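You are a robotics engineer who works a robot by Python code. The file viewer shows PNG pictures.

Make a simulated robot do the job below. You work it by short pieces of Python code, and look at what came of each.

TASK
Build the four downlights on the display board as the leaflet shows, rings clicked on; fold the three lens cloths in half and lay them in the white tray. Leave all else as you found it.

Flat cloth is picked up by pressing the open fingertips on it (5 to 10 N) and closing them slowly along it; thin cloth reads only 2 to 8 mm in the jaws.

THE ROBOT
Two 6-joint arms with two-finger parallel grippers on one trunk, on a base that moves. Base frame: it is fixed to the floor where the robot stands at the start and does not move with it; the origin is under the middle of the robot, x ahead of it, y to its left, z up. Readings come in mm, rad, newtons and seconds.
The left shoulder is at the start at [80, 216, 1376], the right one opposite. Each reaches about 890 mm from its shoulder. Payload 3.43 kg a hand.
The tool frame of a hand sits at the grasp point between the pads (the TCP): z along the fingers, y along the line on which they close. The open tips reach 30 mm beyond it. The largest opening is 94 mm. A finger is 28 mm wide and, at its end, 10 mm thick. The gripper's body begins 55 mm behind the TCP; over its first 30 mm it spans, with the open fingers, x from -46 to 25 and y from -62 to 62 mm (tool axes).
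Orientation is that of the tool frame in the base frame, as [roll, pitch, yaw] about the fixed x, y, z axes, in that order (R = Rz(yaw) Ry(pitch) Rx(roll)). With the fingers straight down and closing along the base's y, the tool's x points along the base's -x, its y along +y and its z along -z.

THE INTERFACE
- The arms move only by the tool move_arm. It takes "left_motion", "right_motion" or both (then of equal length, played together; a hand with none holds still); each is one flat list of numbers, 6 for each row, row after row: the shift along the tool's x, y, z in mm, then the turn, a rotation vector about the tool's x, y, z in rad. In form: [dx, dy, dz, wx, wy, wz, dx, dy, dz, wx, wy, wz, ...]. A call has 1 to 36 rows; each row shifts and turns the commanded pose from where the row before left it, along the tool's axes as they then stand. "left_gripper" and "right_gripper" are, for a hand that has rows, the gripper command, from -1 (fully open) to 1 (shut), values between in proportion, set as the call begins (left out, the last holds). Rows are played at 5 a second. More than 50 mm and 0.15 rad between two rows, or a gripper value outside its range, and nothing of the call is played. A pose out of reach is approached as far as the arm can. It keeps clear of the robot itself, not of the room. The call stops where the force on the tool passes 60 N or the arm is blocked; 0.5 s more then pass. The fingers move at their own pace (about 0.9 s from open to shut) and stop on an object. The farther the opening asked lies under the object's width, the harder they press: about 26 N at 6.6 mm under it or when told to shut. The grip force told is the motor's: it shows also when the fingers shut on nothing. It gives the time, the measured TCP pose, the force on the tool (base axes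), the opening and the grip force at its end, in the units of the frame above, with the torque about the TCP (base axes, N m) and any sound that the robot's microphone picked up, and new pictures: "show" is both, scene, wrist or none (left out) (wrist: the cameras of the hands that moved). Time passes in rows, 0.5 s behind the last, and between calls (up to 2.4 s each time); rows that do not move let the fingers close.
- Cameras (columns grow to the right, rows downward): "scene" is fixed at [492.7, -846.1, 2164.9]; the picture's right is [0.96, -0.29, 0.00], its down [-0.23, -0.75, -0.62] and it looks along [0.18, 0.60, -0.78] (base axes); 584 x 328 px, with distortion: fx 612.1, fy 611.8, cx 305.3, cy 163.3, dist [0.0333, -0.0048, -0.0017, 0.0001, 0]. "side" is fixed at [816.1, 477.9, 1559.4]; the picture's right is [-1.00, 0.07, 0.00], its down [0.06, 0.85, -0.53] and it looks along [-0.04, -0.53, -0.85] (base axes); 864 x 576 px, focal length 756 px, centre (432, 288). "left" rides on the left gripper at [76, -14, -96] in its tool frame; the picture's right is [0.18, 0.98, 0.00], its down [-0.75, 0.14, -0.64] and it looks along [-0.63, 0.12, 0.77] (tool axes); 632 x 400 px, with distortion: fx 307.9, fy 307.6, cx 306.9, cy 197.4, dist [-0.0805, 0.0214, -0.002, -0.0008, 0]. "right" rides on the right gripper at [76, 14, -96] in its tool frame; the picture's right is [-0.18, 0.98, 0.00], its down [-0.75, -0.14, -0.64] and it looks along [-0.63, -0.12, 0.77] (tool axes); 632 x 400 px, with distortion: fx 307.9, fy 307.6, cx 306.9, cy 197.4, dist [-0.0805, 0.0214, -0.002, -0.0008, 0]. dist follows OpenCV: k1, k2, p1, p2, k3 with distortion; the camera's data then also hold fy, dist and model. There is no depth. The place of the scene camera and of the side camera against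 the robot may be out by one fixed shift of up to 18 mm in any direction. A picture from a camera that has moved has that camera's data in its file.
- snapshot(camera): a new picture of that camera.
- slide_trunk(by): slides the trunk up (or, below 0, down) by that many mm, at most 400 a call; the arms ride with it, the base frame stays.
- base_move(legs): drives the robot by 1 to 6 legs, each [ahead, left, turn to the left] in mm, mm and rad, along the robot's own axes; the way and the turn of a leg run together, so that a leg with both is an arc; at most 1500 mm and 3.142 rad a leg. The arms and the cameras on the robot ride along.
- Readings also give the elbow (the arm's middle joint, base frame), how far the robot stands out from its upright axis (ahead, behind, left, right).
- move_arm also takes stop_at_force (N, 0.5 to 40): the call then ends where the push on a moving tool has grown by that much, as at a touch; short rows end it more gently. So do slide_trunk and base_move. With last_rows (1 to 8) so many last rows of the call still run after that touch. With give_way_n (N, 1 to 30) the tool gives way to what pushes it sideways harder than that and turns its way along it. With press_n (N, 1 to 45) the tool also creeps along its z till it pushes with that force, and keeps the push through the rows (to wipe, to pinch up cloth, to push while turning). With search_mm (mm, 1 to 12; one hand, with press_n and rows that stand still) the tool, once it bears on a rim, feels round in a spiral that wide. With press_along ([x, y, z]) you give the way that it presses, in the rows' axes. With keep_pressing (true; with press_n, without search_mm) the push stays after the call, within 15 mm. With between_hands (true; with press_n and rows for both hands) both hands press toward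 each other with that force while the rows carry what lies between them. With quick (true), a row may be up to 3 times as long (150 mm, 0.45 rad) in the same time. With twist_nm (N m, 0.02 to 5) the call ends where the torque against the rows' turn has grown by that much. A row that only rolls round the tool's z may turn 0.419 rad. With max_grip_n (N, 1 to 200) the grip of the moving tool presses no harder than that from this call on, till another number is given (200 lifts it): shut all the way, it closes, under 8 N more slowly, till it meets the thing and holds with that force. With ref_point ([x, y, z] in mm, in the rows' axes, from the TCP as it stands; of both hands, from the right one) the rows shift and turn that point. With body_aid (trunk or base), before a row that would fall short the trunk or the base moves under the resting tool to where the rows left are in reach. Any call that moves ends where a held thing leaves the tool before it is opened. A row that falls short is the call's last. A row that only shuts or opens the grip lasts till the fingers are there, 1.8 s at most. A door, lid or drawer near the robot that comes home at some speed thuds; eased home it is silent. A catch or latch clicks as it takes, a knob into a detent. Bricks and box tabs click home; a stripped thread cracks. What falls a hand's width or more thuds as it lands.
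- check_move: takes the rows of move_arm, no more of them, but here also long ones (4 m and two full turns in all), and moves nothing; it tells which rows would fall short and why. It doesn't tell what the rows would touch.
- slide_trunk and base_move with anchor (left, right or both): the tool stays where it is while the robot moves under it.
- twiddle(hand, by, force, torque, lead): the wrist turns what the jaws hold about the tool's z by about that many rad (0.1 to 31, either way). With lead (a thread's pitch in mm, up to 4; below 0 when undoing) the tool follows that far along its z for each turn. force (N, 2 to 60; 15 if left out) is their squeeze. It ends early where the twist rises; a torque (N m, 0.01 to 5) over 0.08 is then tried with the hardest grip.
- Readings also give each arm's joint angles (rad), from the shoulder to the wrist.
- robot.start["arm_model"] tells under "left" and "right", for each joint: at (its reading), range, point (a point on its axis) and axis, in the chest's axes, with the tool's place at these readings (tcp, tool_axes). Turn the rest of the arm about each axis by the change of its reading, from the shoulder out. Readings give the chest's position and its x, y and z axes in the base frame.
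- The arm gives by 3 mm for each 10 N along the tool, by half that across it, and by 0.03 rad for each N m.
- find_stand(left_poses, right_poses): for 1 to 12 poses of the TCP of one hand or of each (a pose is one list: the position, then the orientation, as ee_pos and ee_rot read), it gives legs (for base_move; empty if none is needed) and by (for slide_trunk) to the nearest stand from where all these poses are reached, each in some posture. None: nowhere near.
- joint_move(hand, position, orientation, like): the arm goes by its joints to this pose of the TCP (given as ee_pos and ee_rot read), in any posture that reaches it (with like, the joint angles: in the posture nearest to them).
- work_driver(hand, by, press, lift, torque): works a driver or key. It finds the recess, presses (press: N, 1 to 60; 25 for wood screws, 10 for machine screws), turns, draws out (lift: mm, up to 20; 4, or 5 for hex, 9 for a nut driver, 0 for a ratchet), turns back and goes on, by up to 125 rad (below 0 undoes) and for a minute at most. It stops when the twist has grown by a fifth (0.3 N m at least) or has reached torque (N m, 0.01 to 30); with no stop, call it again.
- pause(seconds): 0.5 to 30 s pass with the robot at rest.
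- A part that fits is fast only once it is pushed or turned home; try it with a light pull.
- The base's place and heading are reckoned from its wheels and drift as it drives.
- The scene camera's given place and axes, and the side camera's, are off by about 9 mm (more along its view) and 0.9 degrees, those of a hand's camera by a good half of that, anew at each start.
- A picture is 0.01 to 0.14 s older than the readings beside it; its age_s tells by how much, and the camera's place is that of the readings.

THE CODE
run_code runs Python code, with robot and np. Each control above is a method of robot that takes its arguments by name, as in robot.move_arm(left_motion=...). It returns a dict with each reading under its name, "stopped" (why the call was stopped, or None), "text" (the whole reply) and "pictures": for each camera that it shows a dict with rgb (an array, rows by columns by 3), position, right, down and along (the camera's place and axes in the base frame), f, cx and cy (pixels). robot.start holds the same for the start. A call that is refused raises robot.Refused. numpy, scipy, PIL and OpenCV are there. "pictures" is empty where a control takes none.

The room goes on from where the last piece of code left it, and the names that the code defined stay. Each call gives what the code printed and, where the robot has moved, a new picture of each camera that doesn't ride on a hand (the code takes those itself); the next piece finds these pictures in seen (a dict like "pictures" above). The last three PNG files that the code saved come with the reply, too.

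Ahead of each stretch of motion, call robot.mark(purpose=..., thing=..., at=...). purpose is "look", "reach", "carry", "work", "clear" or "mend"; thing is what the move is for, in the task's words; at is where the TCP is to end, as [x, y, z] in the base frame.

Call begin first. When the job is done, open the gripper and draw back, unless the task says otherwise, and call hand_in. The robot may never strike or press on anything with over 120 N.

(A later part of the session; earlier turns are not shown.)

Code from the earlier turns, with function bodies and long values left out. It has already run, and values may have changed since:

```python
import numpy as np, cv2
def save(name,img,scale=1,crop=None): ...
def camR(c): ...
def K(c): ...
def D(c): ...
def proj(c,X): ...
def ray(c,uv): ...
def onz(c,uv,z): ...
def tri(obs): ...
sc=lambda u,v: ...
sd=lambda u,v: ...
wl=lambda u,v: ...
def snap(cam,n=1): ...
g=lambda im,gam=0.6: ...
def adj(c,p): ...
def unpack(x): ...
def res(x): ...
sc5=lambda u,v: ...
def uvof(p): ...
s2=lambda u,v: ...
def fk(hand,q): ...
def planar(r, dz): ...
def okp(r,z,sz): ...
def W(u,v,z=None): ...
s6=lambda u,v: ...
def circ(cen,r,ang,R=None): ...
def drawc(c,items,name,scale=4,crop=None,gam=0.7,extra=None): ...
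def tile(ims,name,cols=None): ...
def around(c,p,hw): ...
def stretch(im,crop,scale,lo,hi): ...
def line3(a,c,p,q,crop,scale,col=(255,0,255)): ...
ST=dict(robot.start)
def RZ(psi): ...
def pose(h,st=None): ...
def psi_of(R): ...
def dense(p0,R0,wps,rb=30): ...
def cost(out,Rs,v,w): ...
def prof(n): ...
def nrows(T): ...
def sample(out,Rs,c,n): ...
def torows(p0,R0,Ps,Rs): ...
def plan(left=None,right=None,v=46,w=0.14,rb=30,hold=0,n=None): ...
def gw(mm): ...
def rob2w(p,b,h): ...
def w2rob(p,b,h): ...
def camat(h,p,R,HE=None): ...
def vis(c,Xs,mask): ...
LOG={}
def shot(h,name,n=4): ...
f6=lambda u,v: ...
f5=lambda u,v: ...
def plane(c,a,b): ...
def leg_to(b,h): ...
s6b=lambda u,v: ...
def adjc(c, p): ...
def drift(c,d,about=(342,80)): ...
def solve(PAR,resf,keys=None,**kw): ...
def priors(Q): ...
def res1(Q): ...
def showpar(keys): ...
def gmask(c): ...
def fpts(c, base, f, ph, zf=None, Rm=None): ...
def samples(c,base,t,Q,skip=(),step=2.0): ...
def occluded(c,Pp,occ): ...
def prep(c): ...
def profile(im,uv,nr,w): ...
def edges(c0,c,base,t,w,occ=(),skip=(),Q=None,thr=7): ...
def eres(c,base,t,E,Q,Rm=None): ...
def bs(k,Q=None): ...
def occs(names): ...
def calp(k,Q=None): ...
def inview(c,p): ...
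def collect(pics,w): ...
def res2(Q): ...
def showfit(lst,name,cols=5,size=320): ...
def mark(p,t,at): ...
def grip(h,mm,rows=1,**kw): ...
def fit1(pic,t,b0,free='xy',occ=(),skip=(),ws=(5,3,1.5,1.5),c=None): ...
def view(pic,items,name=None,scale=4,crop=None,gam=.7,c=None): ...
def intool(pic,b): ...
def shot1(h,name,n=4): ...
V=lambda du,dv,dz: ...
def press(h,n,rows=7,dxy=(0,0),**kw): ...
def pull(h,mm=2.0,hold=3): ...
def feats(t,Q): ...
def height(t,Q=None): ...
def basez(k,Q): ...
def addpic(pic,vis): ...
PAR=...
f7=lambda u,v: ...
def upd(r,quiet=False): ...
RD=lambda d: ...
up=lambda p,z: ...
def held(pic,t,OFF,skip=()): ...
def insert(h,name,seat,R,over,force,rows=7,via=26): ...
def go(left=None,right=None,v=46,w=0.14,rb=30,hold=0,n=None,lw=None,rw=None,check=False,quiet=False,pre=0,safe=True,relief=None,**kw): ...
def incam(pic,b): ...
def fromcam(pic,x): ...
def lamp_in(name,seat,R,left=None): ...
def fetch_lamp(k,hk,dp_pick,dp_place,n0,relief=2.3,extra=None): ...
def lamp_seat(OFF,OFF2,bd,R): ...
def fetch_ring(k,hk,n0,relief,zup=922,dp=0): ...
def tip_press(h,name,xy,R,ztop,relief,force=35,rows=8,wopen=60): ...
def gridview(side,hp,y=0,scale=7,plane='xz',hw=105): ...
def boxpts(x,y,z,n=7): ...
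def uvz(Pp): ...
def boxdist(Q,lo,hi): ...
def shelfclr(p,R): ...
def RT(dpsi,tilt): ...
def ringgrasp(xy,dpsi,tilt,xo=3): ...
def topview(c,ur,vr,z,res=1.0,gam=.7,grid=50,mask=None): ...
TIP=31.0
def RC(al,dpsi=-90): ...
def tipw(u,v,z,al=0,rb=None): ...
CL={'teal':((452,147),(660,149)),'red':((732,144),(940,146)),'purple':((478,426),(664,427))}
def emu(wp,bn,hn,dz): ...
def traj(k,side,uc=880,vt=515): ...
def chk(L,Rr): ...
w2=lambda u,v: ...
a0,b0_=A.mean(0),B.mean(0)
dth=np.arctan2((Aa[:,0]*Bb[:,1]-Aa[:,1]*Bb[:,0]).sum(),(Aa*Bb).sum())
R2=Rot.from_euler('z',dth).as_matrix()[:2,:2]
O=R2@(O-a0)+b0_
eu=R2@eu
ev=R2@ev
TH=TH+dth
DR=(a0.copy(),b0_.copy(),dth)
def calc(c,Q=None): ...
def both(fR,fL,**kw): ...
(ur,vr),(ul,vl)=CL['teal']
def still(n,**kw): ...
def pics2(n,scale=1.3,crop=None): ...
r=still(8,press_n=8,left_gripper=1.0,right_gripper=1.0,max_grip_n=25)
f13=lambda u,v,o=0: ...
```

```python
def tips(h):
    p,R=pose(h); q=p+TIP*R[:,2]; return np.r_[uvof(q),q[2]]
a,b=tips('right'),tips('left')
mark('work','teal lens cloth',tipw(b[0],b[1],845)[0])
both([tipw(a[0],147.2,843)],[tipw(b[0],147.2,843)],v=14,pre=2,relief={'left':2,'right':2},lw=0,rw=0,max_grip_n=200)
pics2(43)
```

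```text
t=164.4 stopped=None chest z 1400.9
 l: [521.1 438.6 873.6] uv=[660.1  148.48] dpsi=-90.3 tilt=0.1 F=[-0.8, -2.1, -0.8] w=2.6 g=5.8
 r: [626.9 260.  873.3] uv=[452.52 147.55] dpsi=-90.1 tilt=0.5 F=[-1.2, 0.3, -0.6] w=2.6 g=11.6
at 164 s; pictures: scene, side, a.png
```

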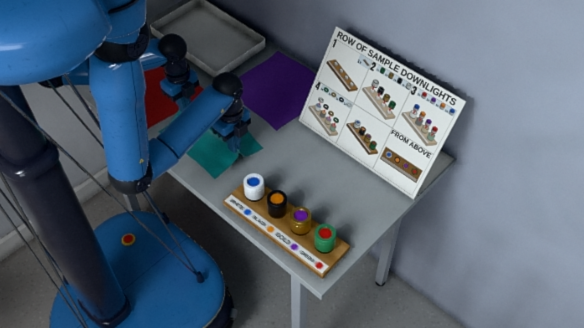

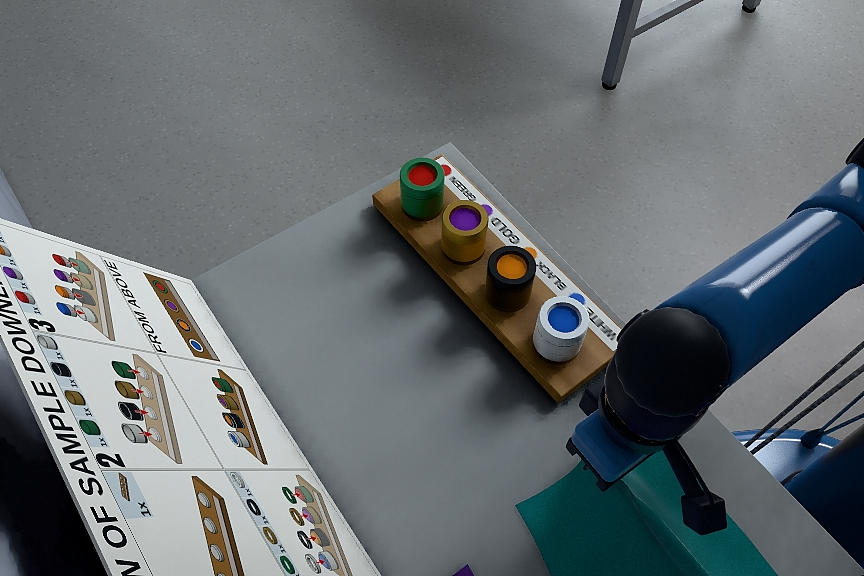

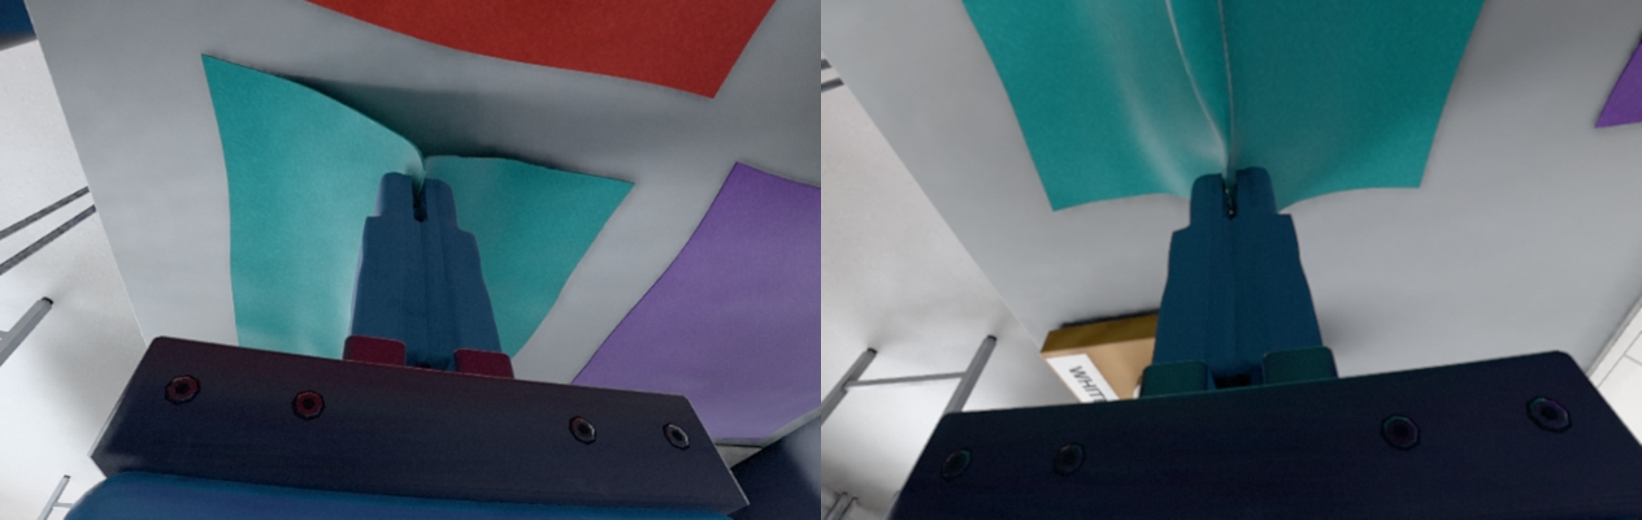

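```python
a,b=tips('right'),tips('left'); sep=b[0]-a[0]; uc0=(a[0]+b[0])/2
def path2(pts_,sep):
    return [[tipw(p[0]+s*sep/2,p[1],p[2],p[3],p[4] if len(p)>4 else None) for p in pts_] for s in(-1,1)]
UC=885
Rw,Lw=path2([(uc0,152,897,2,25),(uc0+25,205,942,12,50),(uc0+170,360,968,28,90),(UC,497,958,40)],sep)
mark('carry','teal lens cloth',Lw[-1][0])
both(Rw,Lw,v=30,hold=2)
pics2(44); print(tips('right'),tips('left'))
shot1('scene','C44',8); save('b',g(LOG['C44']['rgb']),6,(120,0,320,130))
```

```text
t=169.0 stopped=None chest z 1400.9
 l: [634.4 890.2 980.2] uv=[989.43 477.61] dpsi=-89.8 tilt=39.7 F=[-2.0, 0.0, -1.3] w=2.6 g=5.4
 r: [738.6 711.7 981. ] uv=[782.76 475.36] dpsi=-89.9 tilt=39.8 F=[-0.3, -0.4, -0.1] w=2.6 g=11.3
[782.79 495.2  957.18] [989.46 497.4  956.34]
at 170 s; pictures: scene, side, a.png, b.png
```

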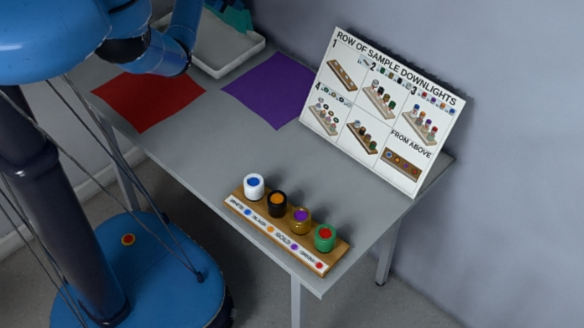

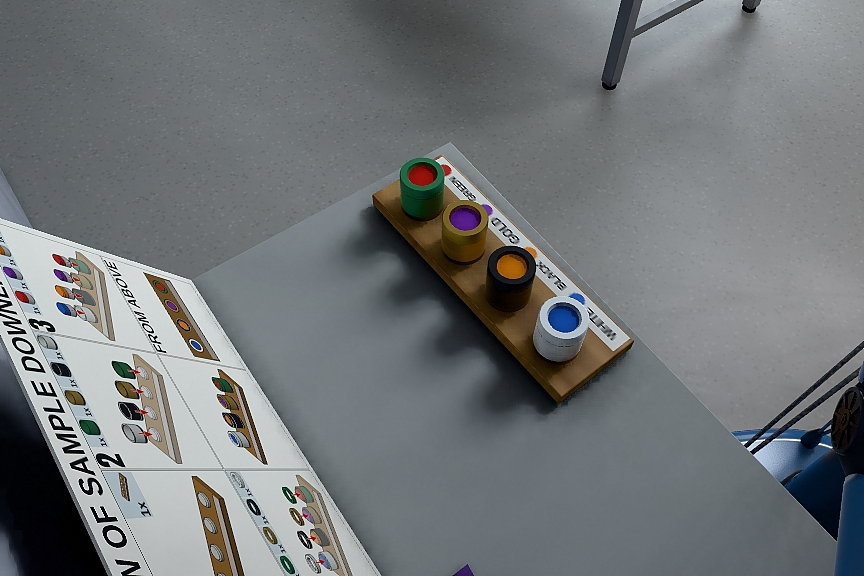

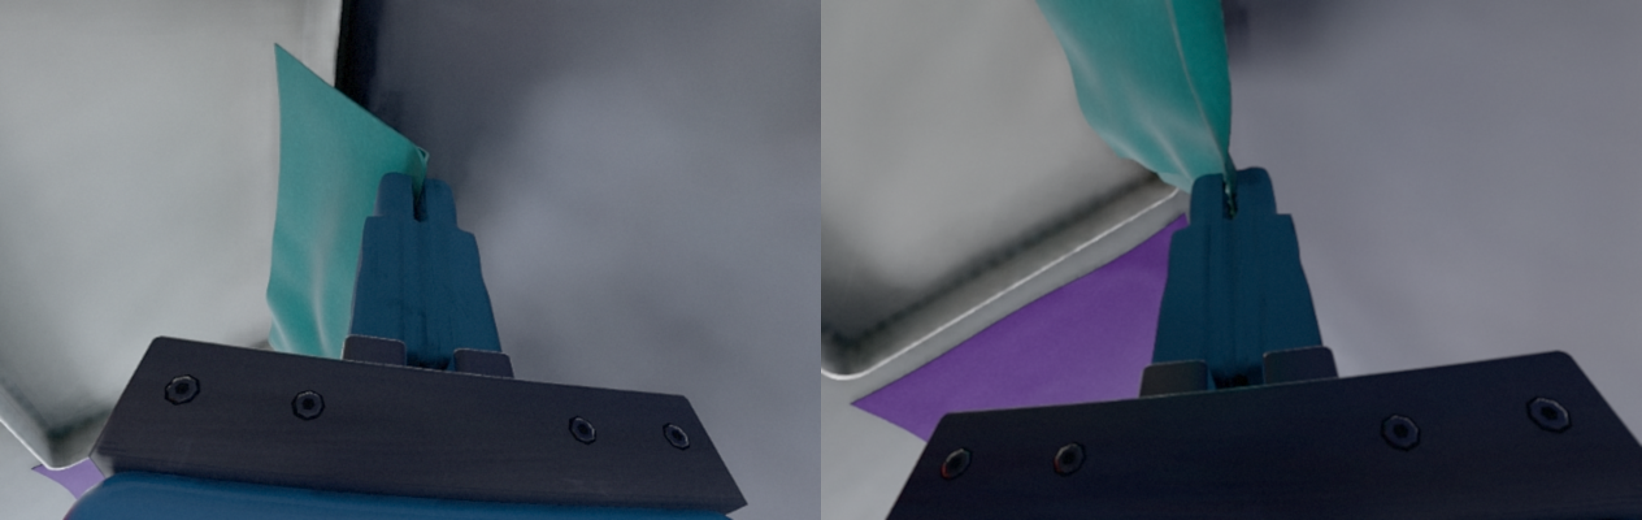

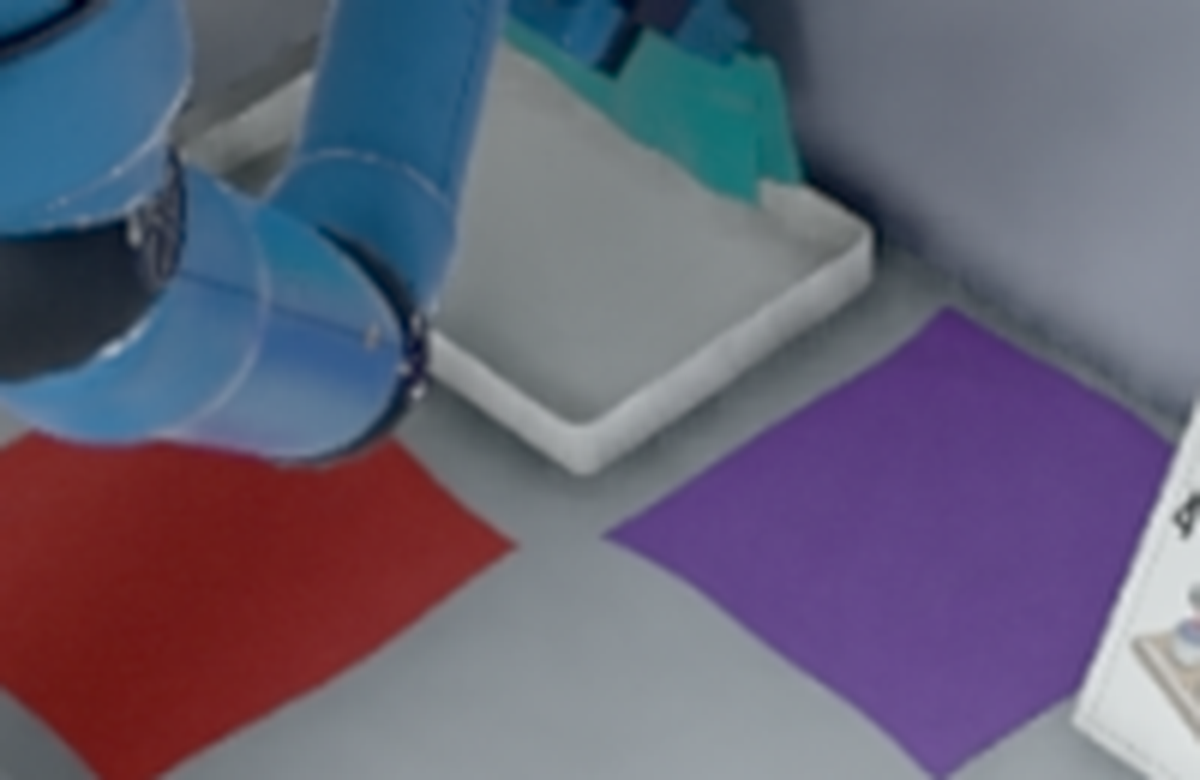

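```python
def on_u(c,uv,u0):
    d=ray(c,uv)[0]; p=c['position']; t=(u0-uvof(p)[0])/(d[:2]@eu); q=p+t*d; return np.r_[uvof(q),q[2]]
def on_sphere(c,uv,cen,L):
    d=ray(c,uv)[0]; o=c['position']-cen; bq=o@d; D_=bq*bq-(o@o-L*L)
    if D_<0: return None
    q=c['position']+(-bq+np.sqrt(D_))*d; return np.r_[uvof(q),q[2]]
cL=calc(LOG['L44']); cR=calc(LOG['R44']); cS=calc(LOG['C44'])
tl=W(*tips('left')); tr=W(*tips('right'))
for L in(100,107,114): print('near-left',L,on_sphere(cL,f13(275,42),tl,L))
s44=lambda u,v:((u+.5)/6-.5+120,(v+.5)/6-.5)
for L in(100,107,114): print('near-right',L,on_sphere(cS,s44(755,203),tr,L),'far-right',on_sphere(cS,s44(803,182),tr,L))
for u0 in(750,760,770): print(u0,on_u(cS,s44(755,203),u0),on_u(cS,s44(803,182),u0))
save('a',g(LOG['L44']['rgb'],.7),4,(120,0,420,300)); save('b',g(LOG['R44']['rgb'],.7),4,(120,0,420,250)); save('c',g(LOG['C44']['rgb'],.7),14,(195,0,275,55))
print('tray far rim',[uvof(onz(cL,f13(*p),832)) for p in[(341,5),(336,80)]],[uvof(onz(cR,f13(*p,821),832)) for p in[(1180,187),(850,378),(1000,296)]])
```

```text
near-left 100 [1020.64  488.13  861.78]
near-left 107 [1018.44  492.18  853.47]
near-left 114 [1016.34  496.04  845.57]
near-right 100 [770.24 493.51 857.99] far-right [759.64 519.38 862.95]
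near-right 107 [777.25 499.47 850.41] far-right [766.21 525.17 855.81]
near-right 114 [783.56 504.84 843.59] far-right [772.22 530.45 849.29]
750 [750.   476.29 879.86] [750.   510.9  873.42]
760 [760.   484.8  869.06] [760.   519.7  862.56]
770 [770.   493.31 858.25] [770.  528.5 851.7]
tray far rim [array([1032.25,  540.6 ]), array([991.68, 542.37])] [array([725.59, 541.88]), array([723.65, 329.55]), array([721.19, 409.98])]
at 170 s; pictures: a.png, b.png, c.png
```

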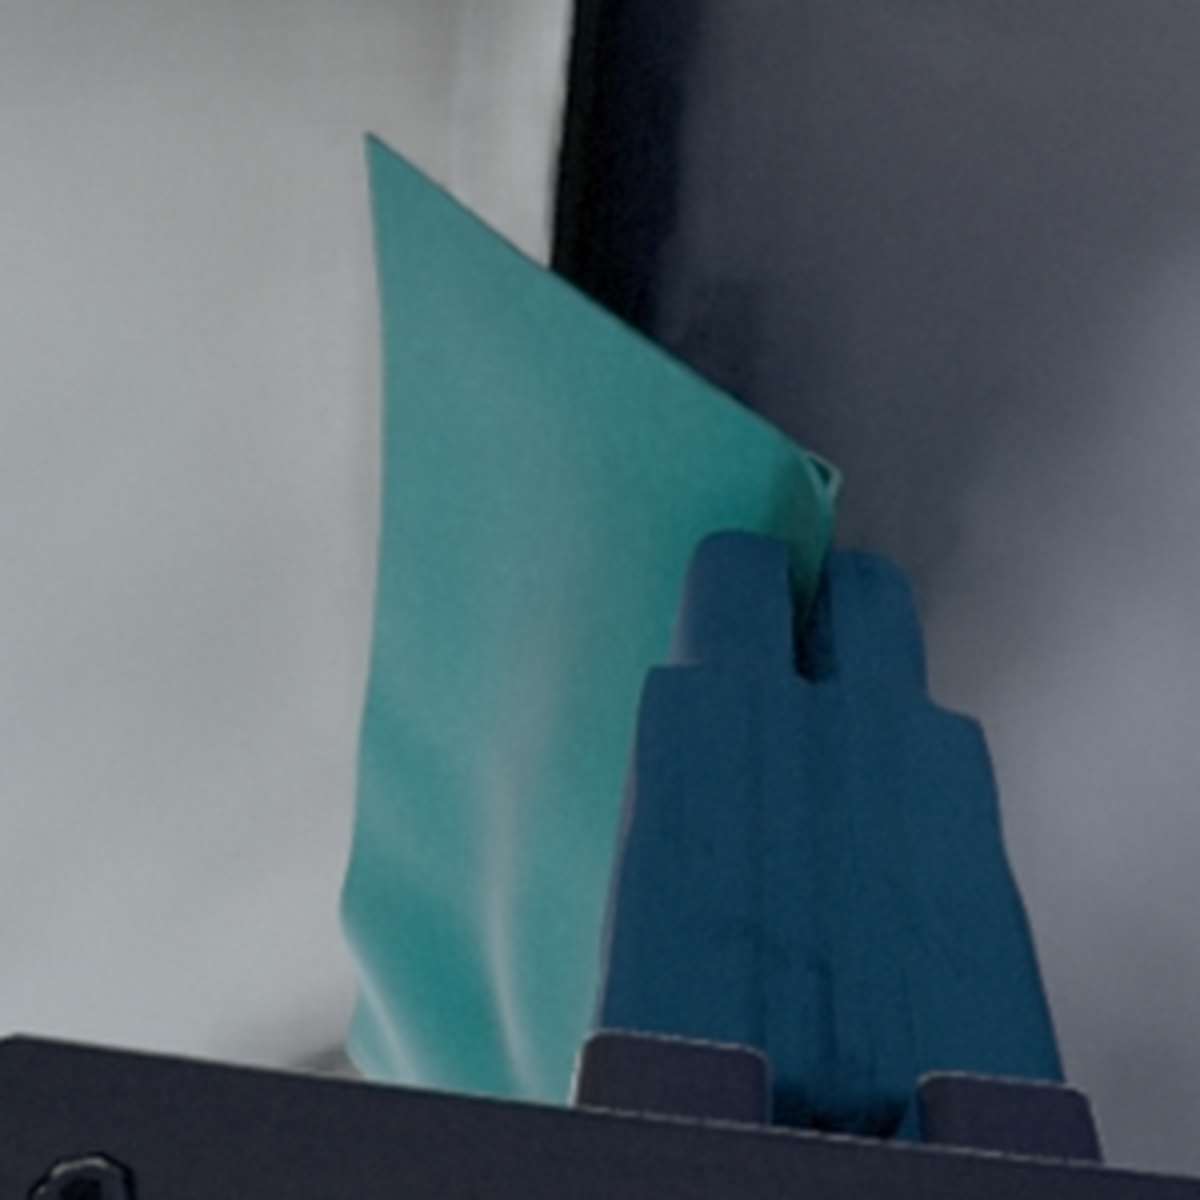

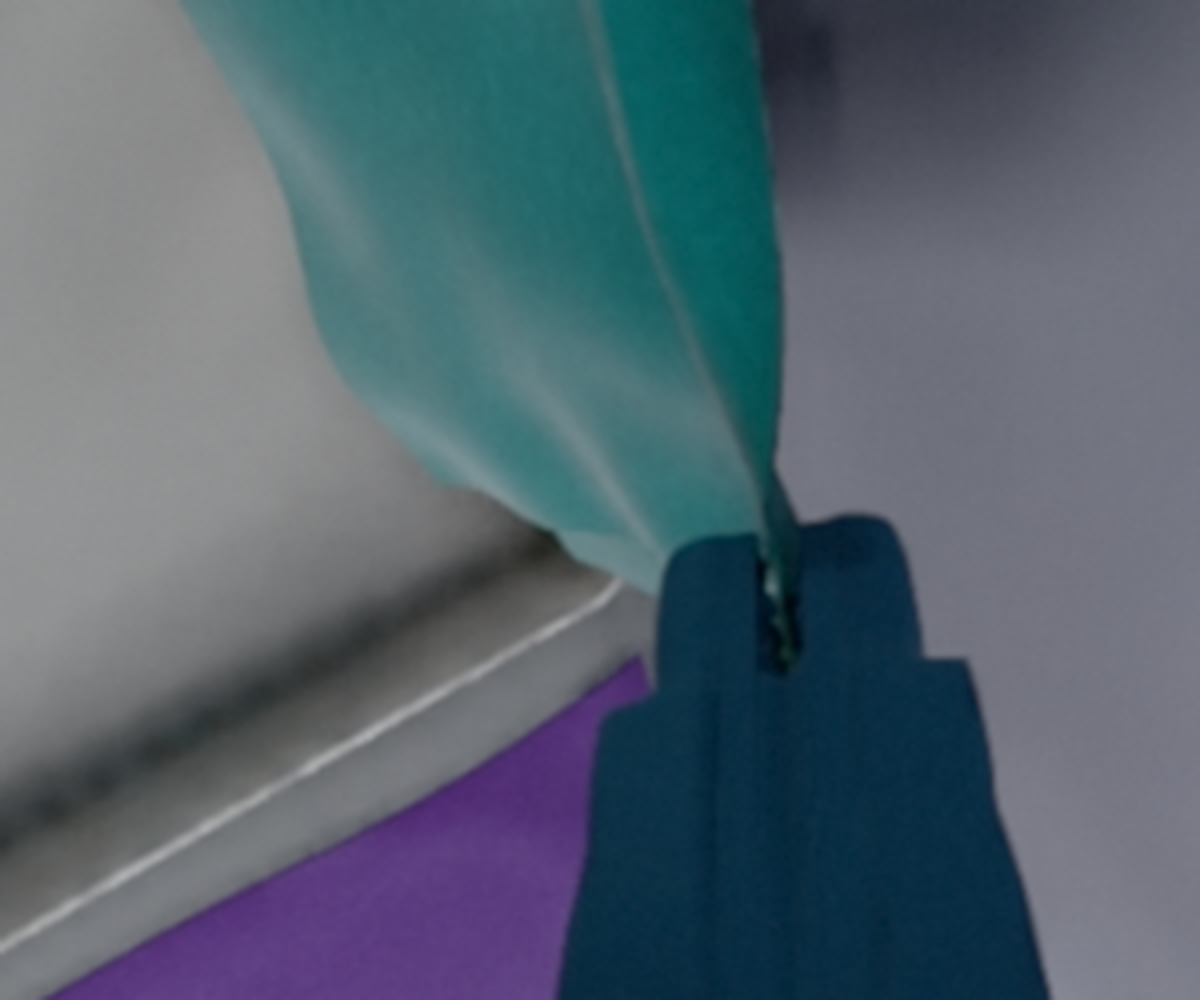

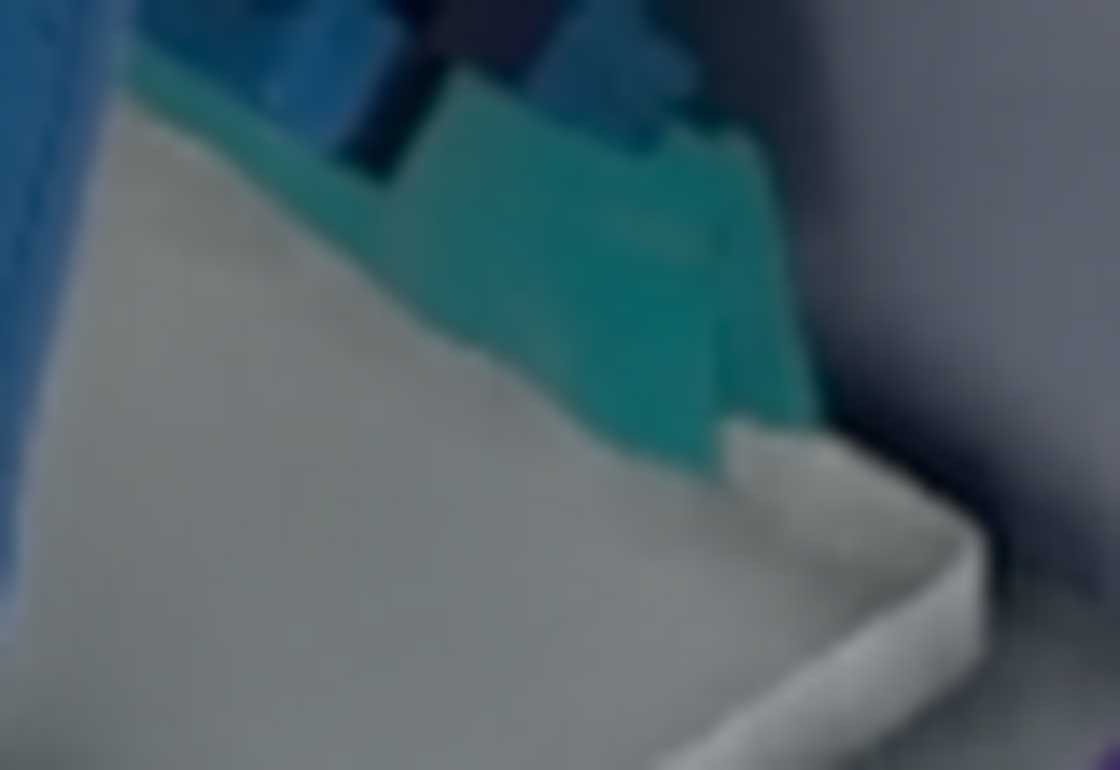

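```python
a,b=tips('right'),tips('left'); sep=b[0]-a[0]; uc=(a[0]+b[0])/2
def laypath(uc,v0,zf,L=104,al=40,zend=16):
    # v0: tips' place at the touchdown; zf: height of what the cloth lands on
    vt=v0-6
    pts_=[(uc,v0,zf+L+4,al,10),(uc,v0-22,zf+L-5,al,12)]
    for an_ in(28,45,62): pts_.append((uc,vt-(L-1)*np.sin(np.radians(an_)),zf+(L-3)*np.cos(np.radians(an_))+2,al,14))
    pts_.append((uc,vt-L+1,zf+zend,al)); return pts_
pp=laypath(uc,499,803); print(np.array([p[:3] for p in pp]))
Rw,Lw=path2(pp,sep)
mark('carry','teal lens cloth',Lw[-1][0])
both(Rw,Lw,v=15,hold=1)
pics2(45); print(tips('right'),tips('left'))
shot1('scene','C45',8); save('b',g(LOG['C45']['rgb']),9,(140,0,280,90))
```

```text
[[886.13 499.   911.  ]
 [886.13 477.   902.  ]
 [886.13 444.64 894.18]
 [886.13 420.17 876.42]
 [886.13 402.06 852.42]
 [886.13 390.   819.  ]]
t=173.3 stopped=None chest z 1400.9
 l: [541.9 835.4 841.6] uv=[989.91 370.09] dpsi=-90.1 tilt=40.2 F=[0.9, -0.8, 2.0] w=2.6 g=5.4
 r: [648.8 657.8 841.6] uv=[782.62 370.62] dpsi=-89.9 tilt=40.5 F=[0.2, 1.5, 2.0] w=2.6 g=11.9
[782.61 390.75 818.02] [989.82 390.1  817.92]
at 173 s; pictures: scene, side, a.png, b.png
```

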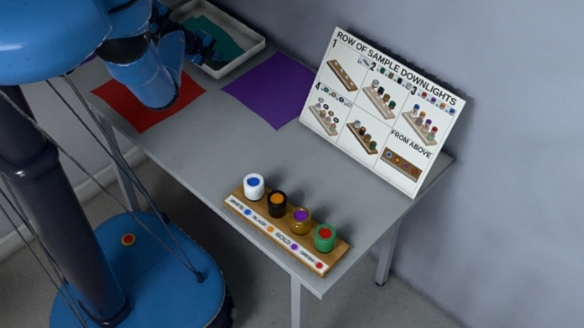

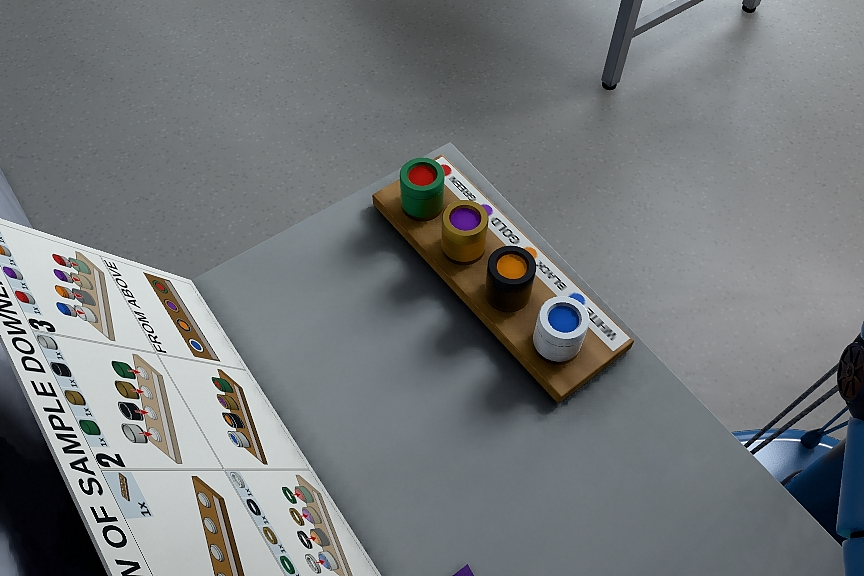

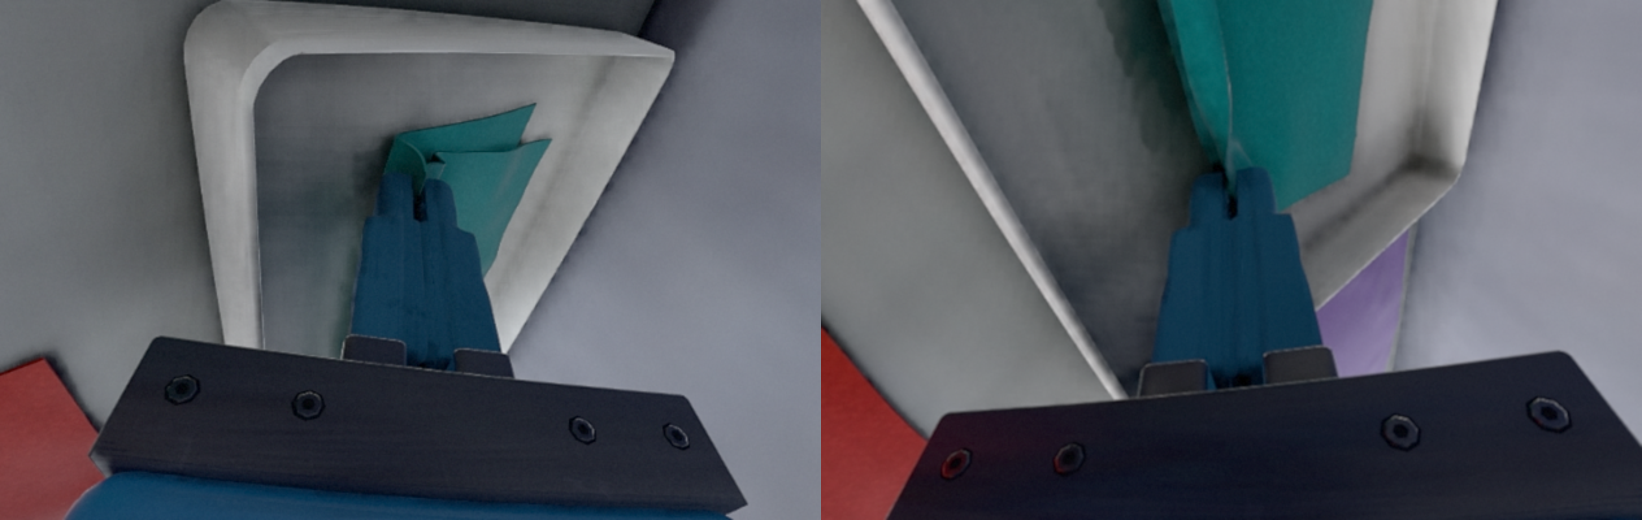

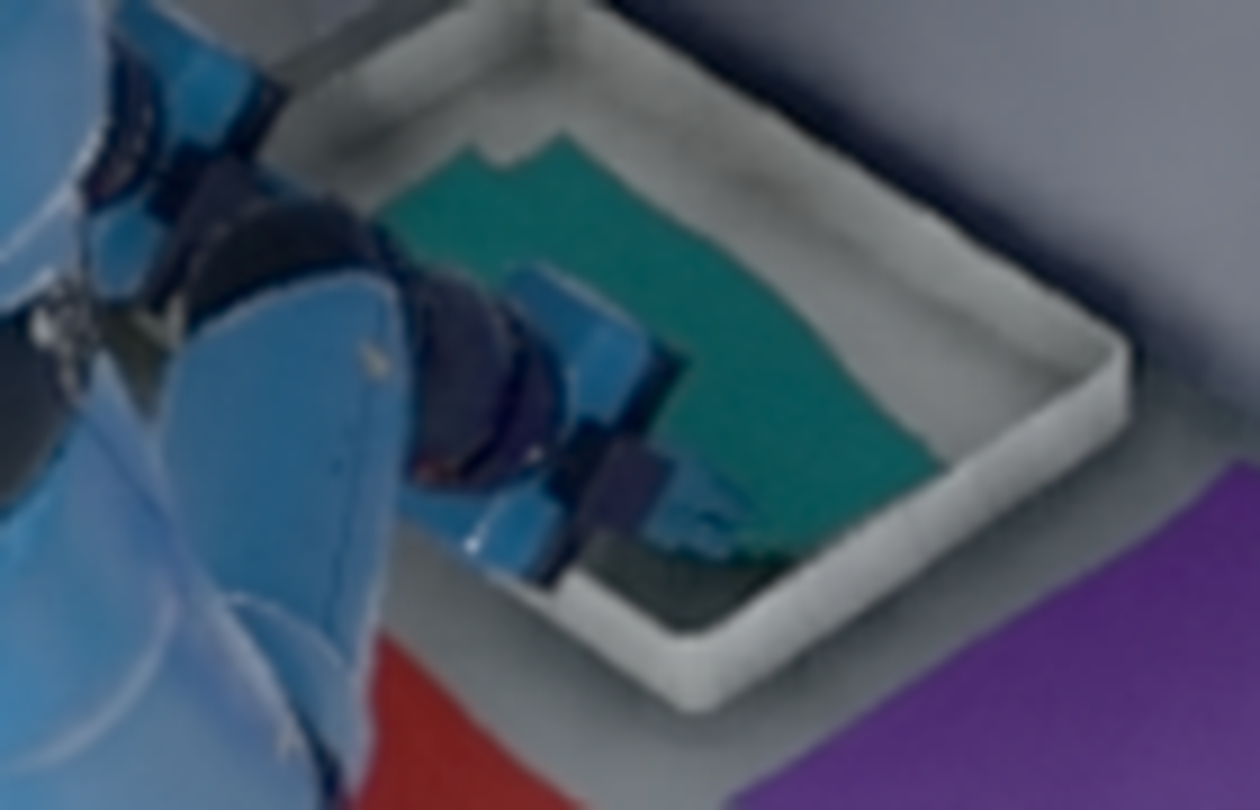

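```python
cL=calc(LOG['L45']); cR=calc(LOG['R45']); cS=calc(LOG['C45'])
print([uvof(onz(cL,f13(*p),z)) for p,z in[((535,103),804),((552,139),807)]],uvof(onz(cR,f13(1350,176,821),807)))
tile([topview(cL,(720,1070),(320,560),805,0.4),topview(cR,(720,1070),(320,560),805,0.4)],'a')
tile([drawc(LOG['L45'],[],None,5,(270,60,440,190),.6),drawc(LOG['R45'],[],None,5,(250,40,420,170),.6)],'b')
```

```text
[array([1018.17,  473.47]), array([997.54, 500.98])] [751.46 472.39]
at 173 s; pictures: a.png, b.png
```

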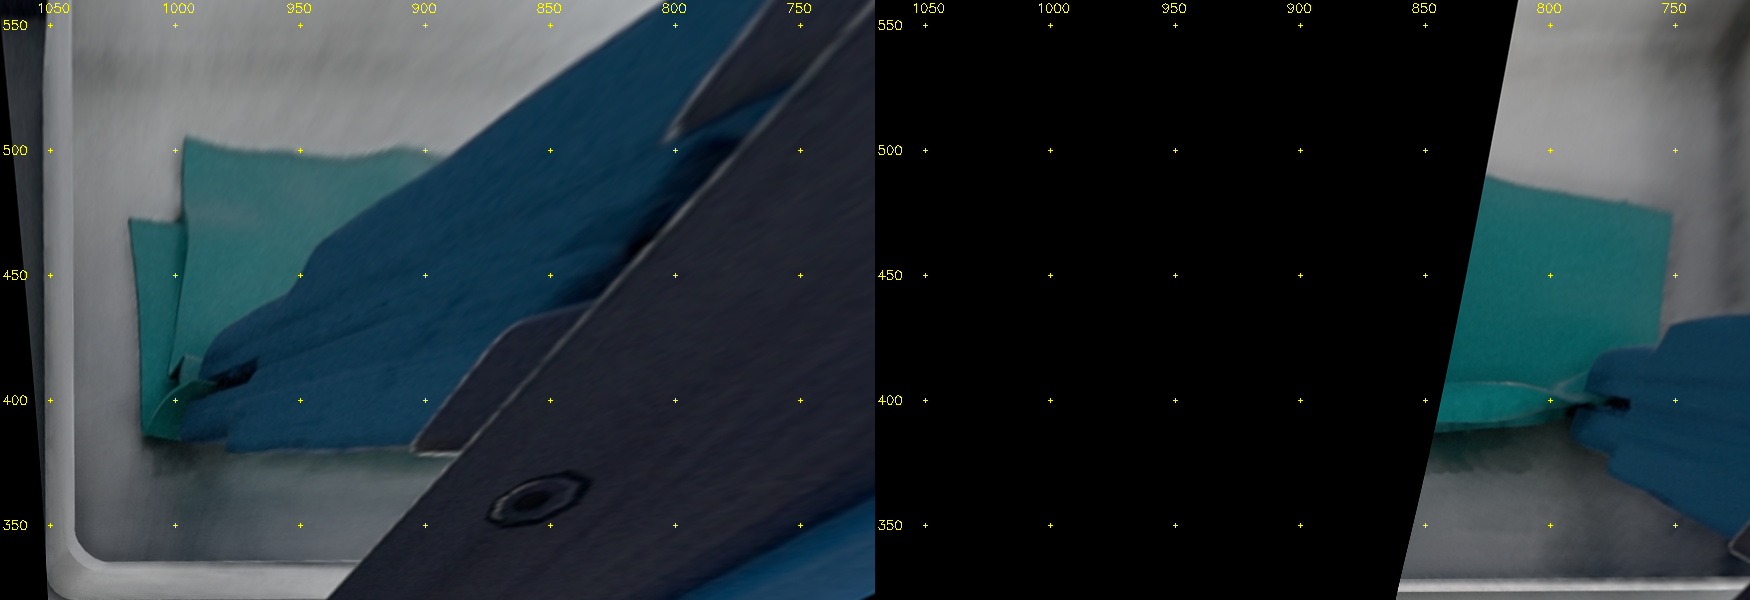

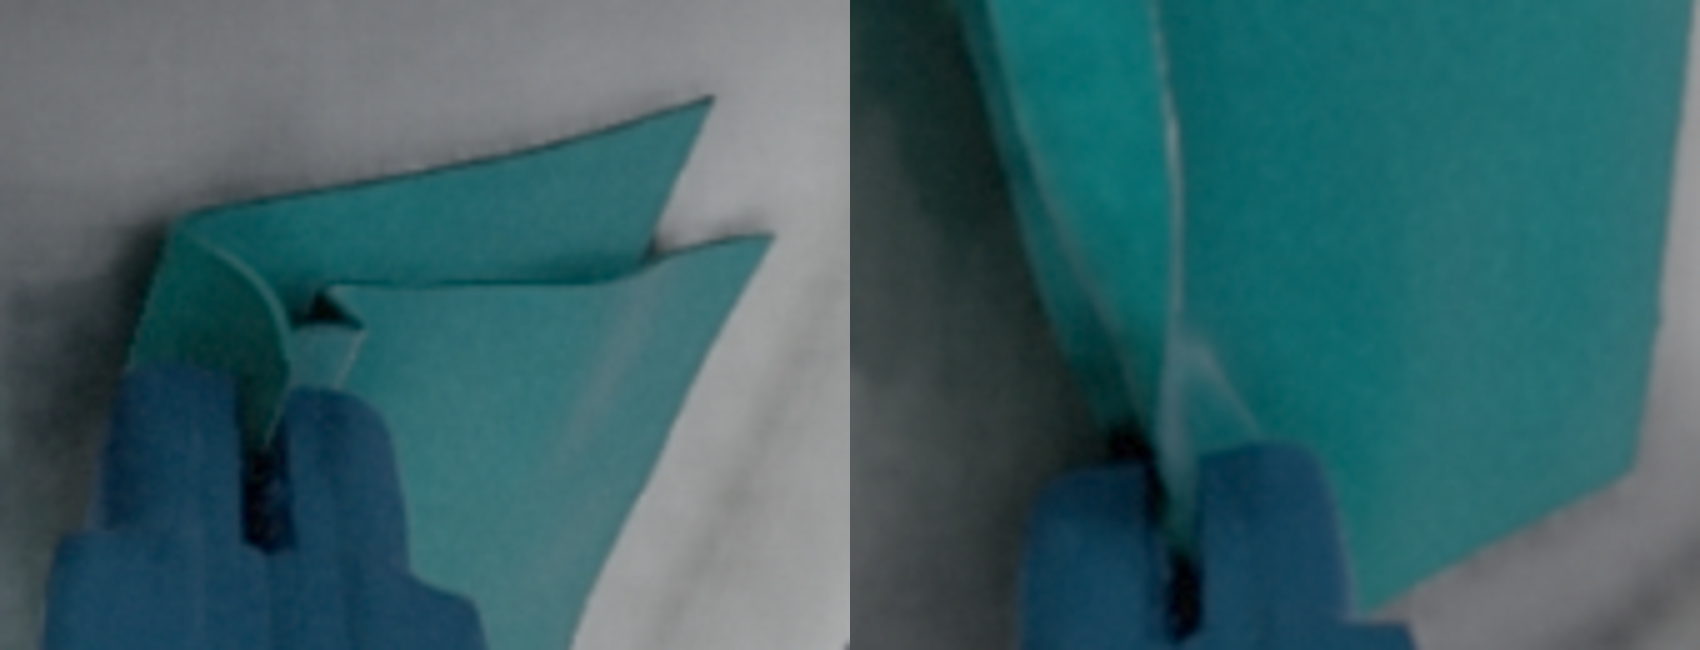

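```python
a,b=tips('right'),tips('left')
mark('work','teal lens cloth',tipw(b[0],372,820,33)[0])
both([tipw(a[0]+1,386,820,33)],[tipw(b[0],372,820,33)],v=6,w=.04,hold=1)
pics2(46); cL=calc(LOG['L46']); cR=calc(LOG['R46'])
tile([topview(cL,(880,1070),(320,560),805,0.3),topview(cR,(720,910),(320,560),805,0.3)],'b')
```

```text
t=174.9 stopped=None chest z 1400.9
 l: [529.5 827.9 846.5] uv=[989.84 355.6 ] dpsi=-90.1 tilt=33.1 F=[-1.5, 0.6, -0.5] w=2.6 g=5.3
 r: [646.9 657.6 846.3] uv=[783.42 368.89] dpsi=-89.8 tilt=32.7 F=[0.7, 1.0, 1.2] w=2.6 g=12.4
at 175 s; pictures: scene, side, a.png, b.png
```

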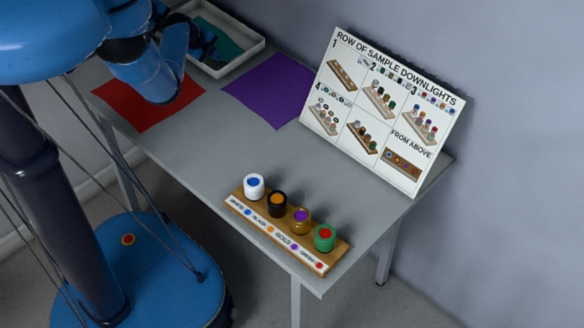

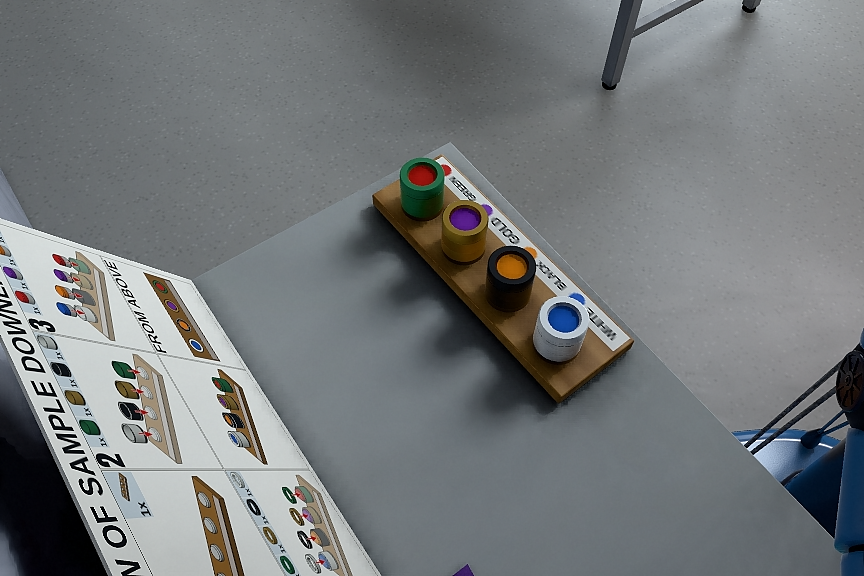

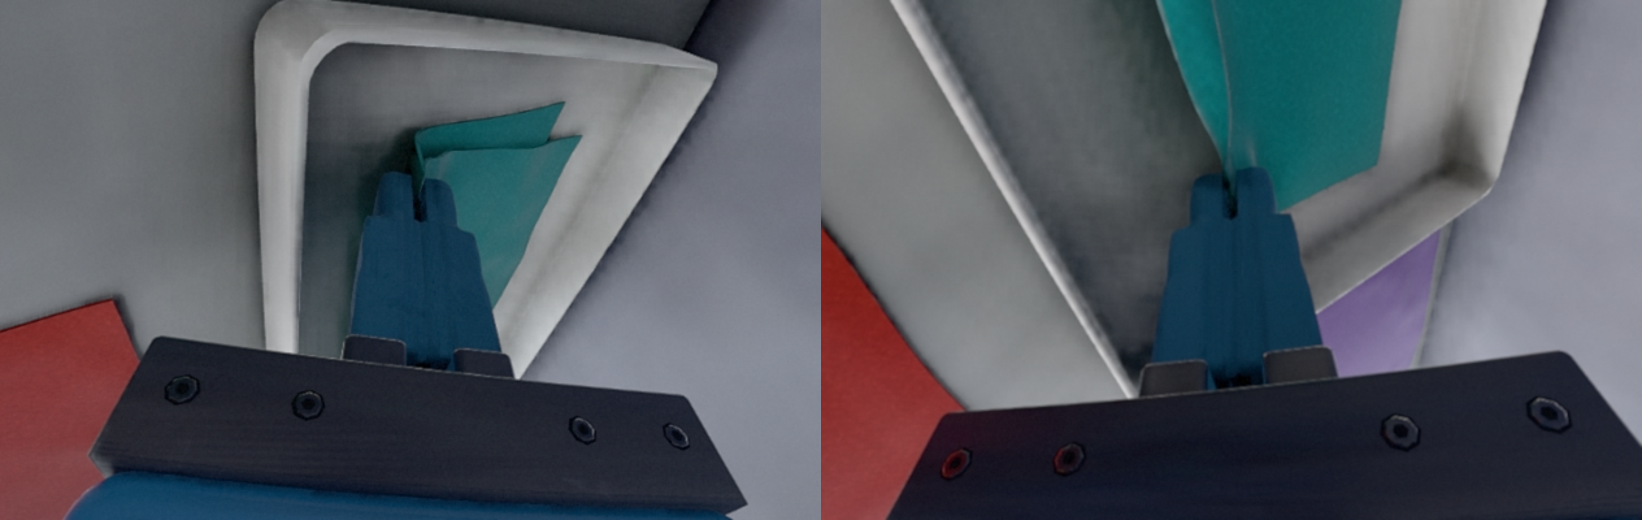

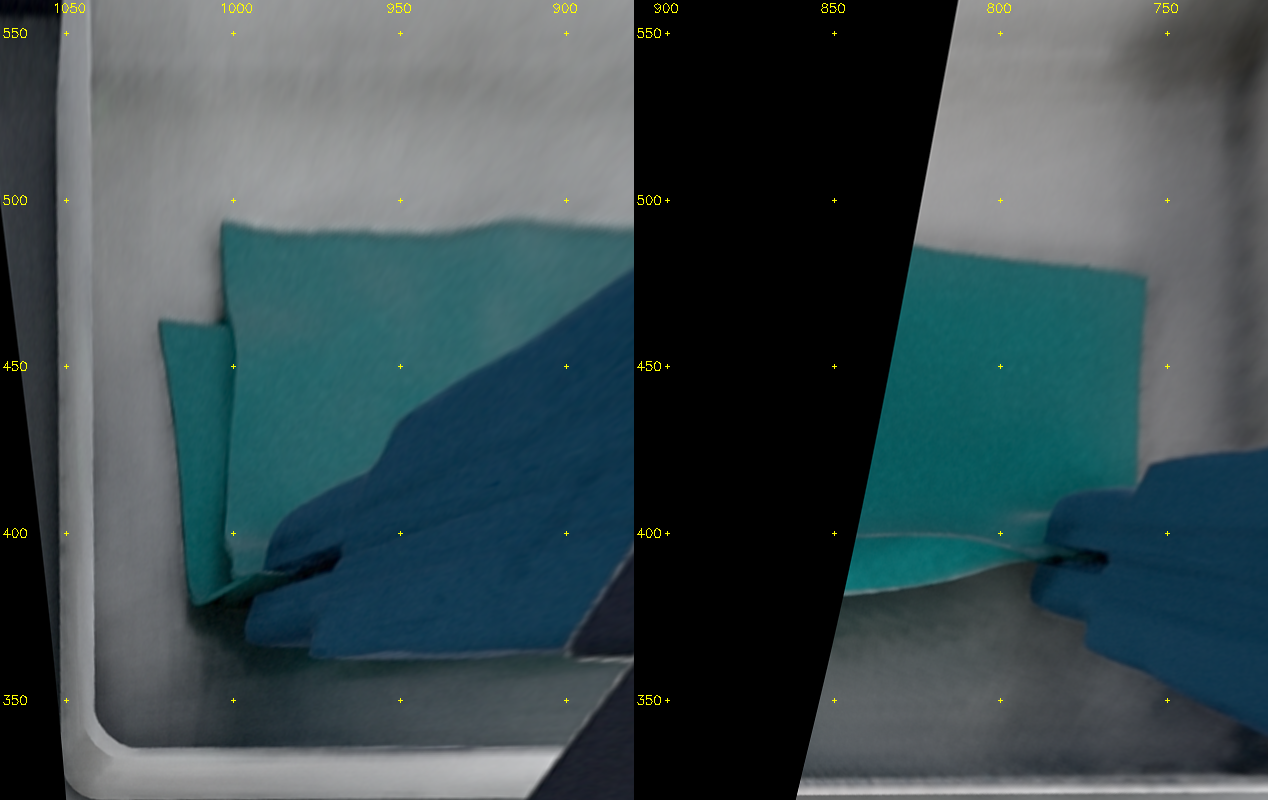

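```python
a,b=tips('right'),tips('left')
def retreat(t,al,d=62): return [tipw(t[0],t[1]-12*np.sin(np.radians(al)),t[2]+12*np.cos(np.radians(al)),al,6),tipw(t[0],t[1]-d*np.sin(np.radians(al)),t[2]+d*np.cos(np.radians(al)),al)]
mark('clear','teal lens cloth',retreat(b,33)[-1][0])
both(retreat(a,33),retreat(b,33),v=14,pre=3,lw=20,rw=20,hold=2)
pics2(47); cL=calc(LOG['L47']); cR=calc(LOG['R47'])
tile([topview(cL,(840,1070),(320,560),806,0.3),topview(cR,(720,950),(320,560),806,0.3)],'b')
shot1('scene','C47',8); save('c',g(LOG['C47']['rgb']),9,(140,0,280,90))
```

```text
t=177.7 stopped=None chest z 1400.9
 l: [500.6 810.8 898.2] uv=[990.01 322.02] dpsi=-90.1 tilt=33.1 F=[-0.6, 0.6, -1.9] w=19.8 g=0.0
 r: [618.3 640.5 898.5] uv=[783.44 335.57] dpsi=-90.3 tilt=33.0 F=[0.7, -0.6, 0.3] w=19.8 g=0.0
at 178 s; pictures: scene, side, a.png, b.png, c.png
```

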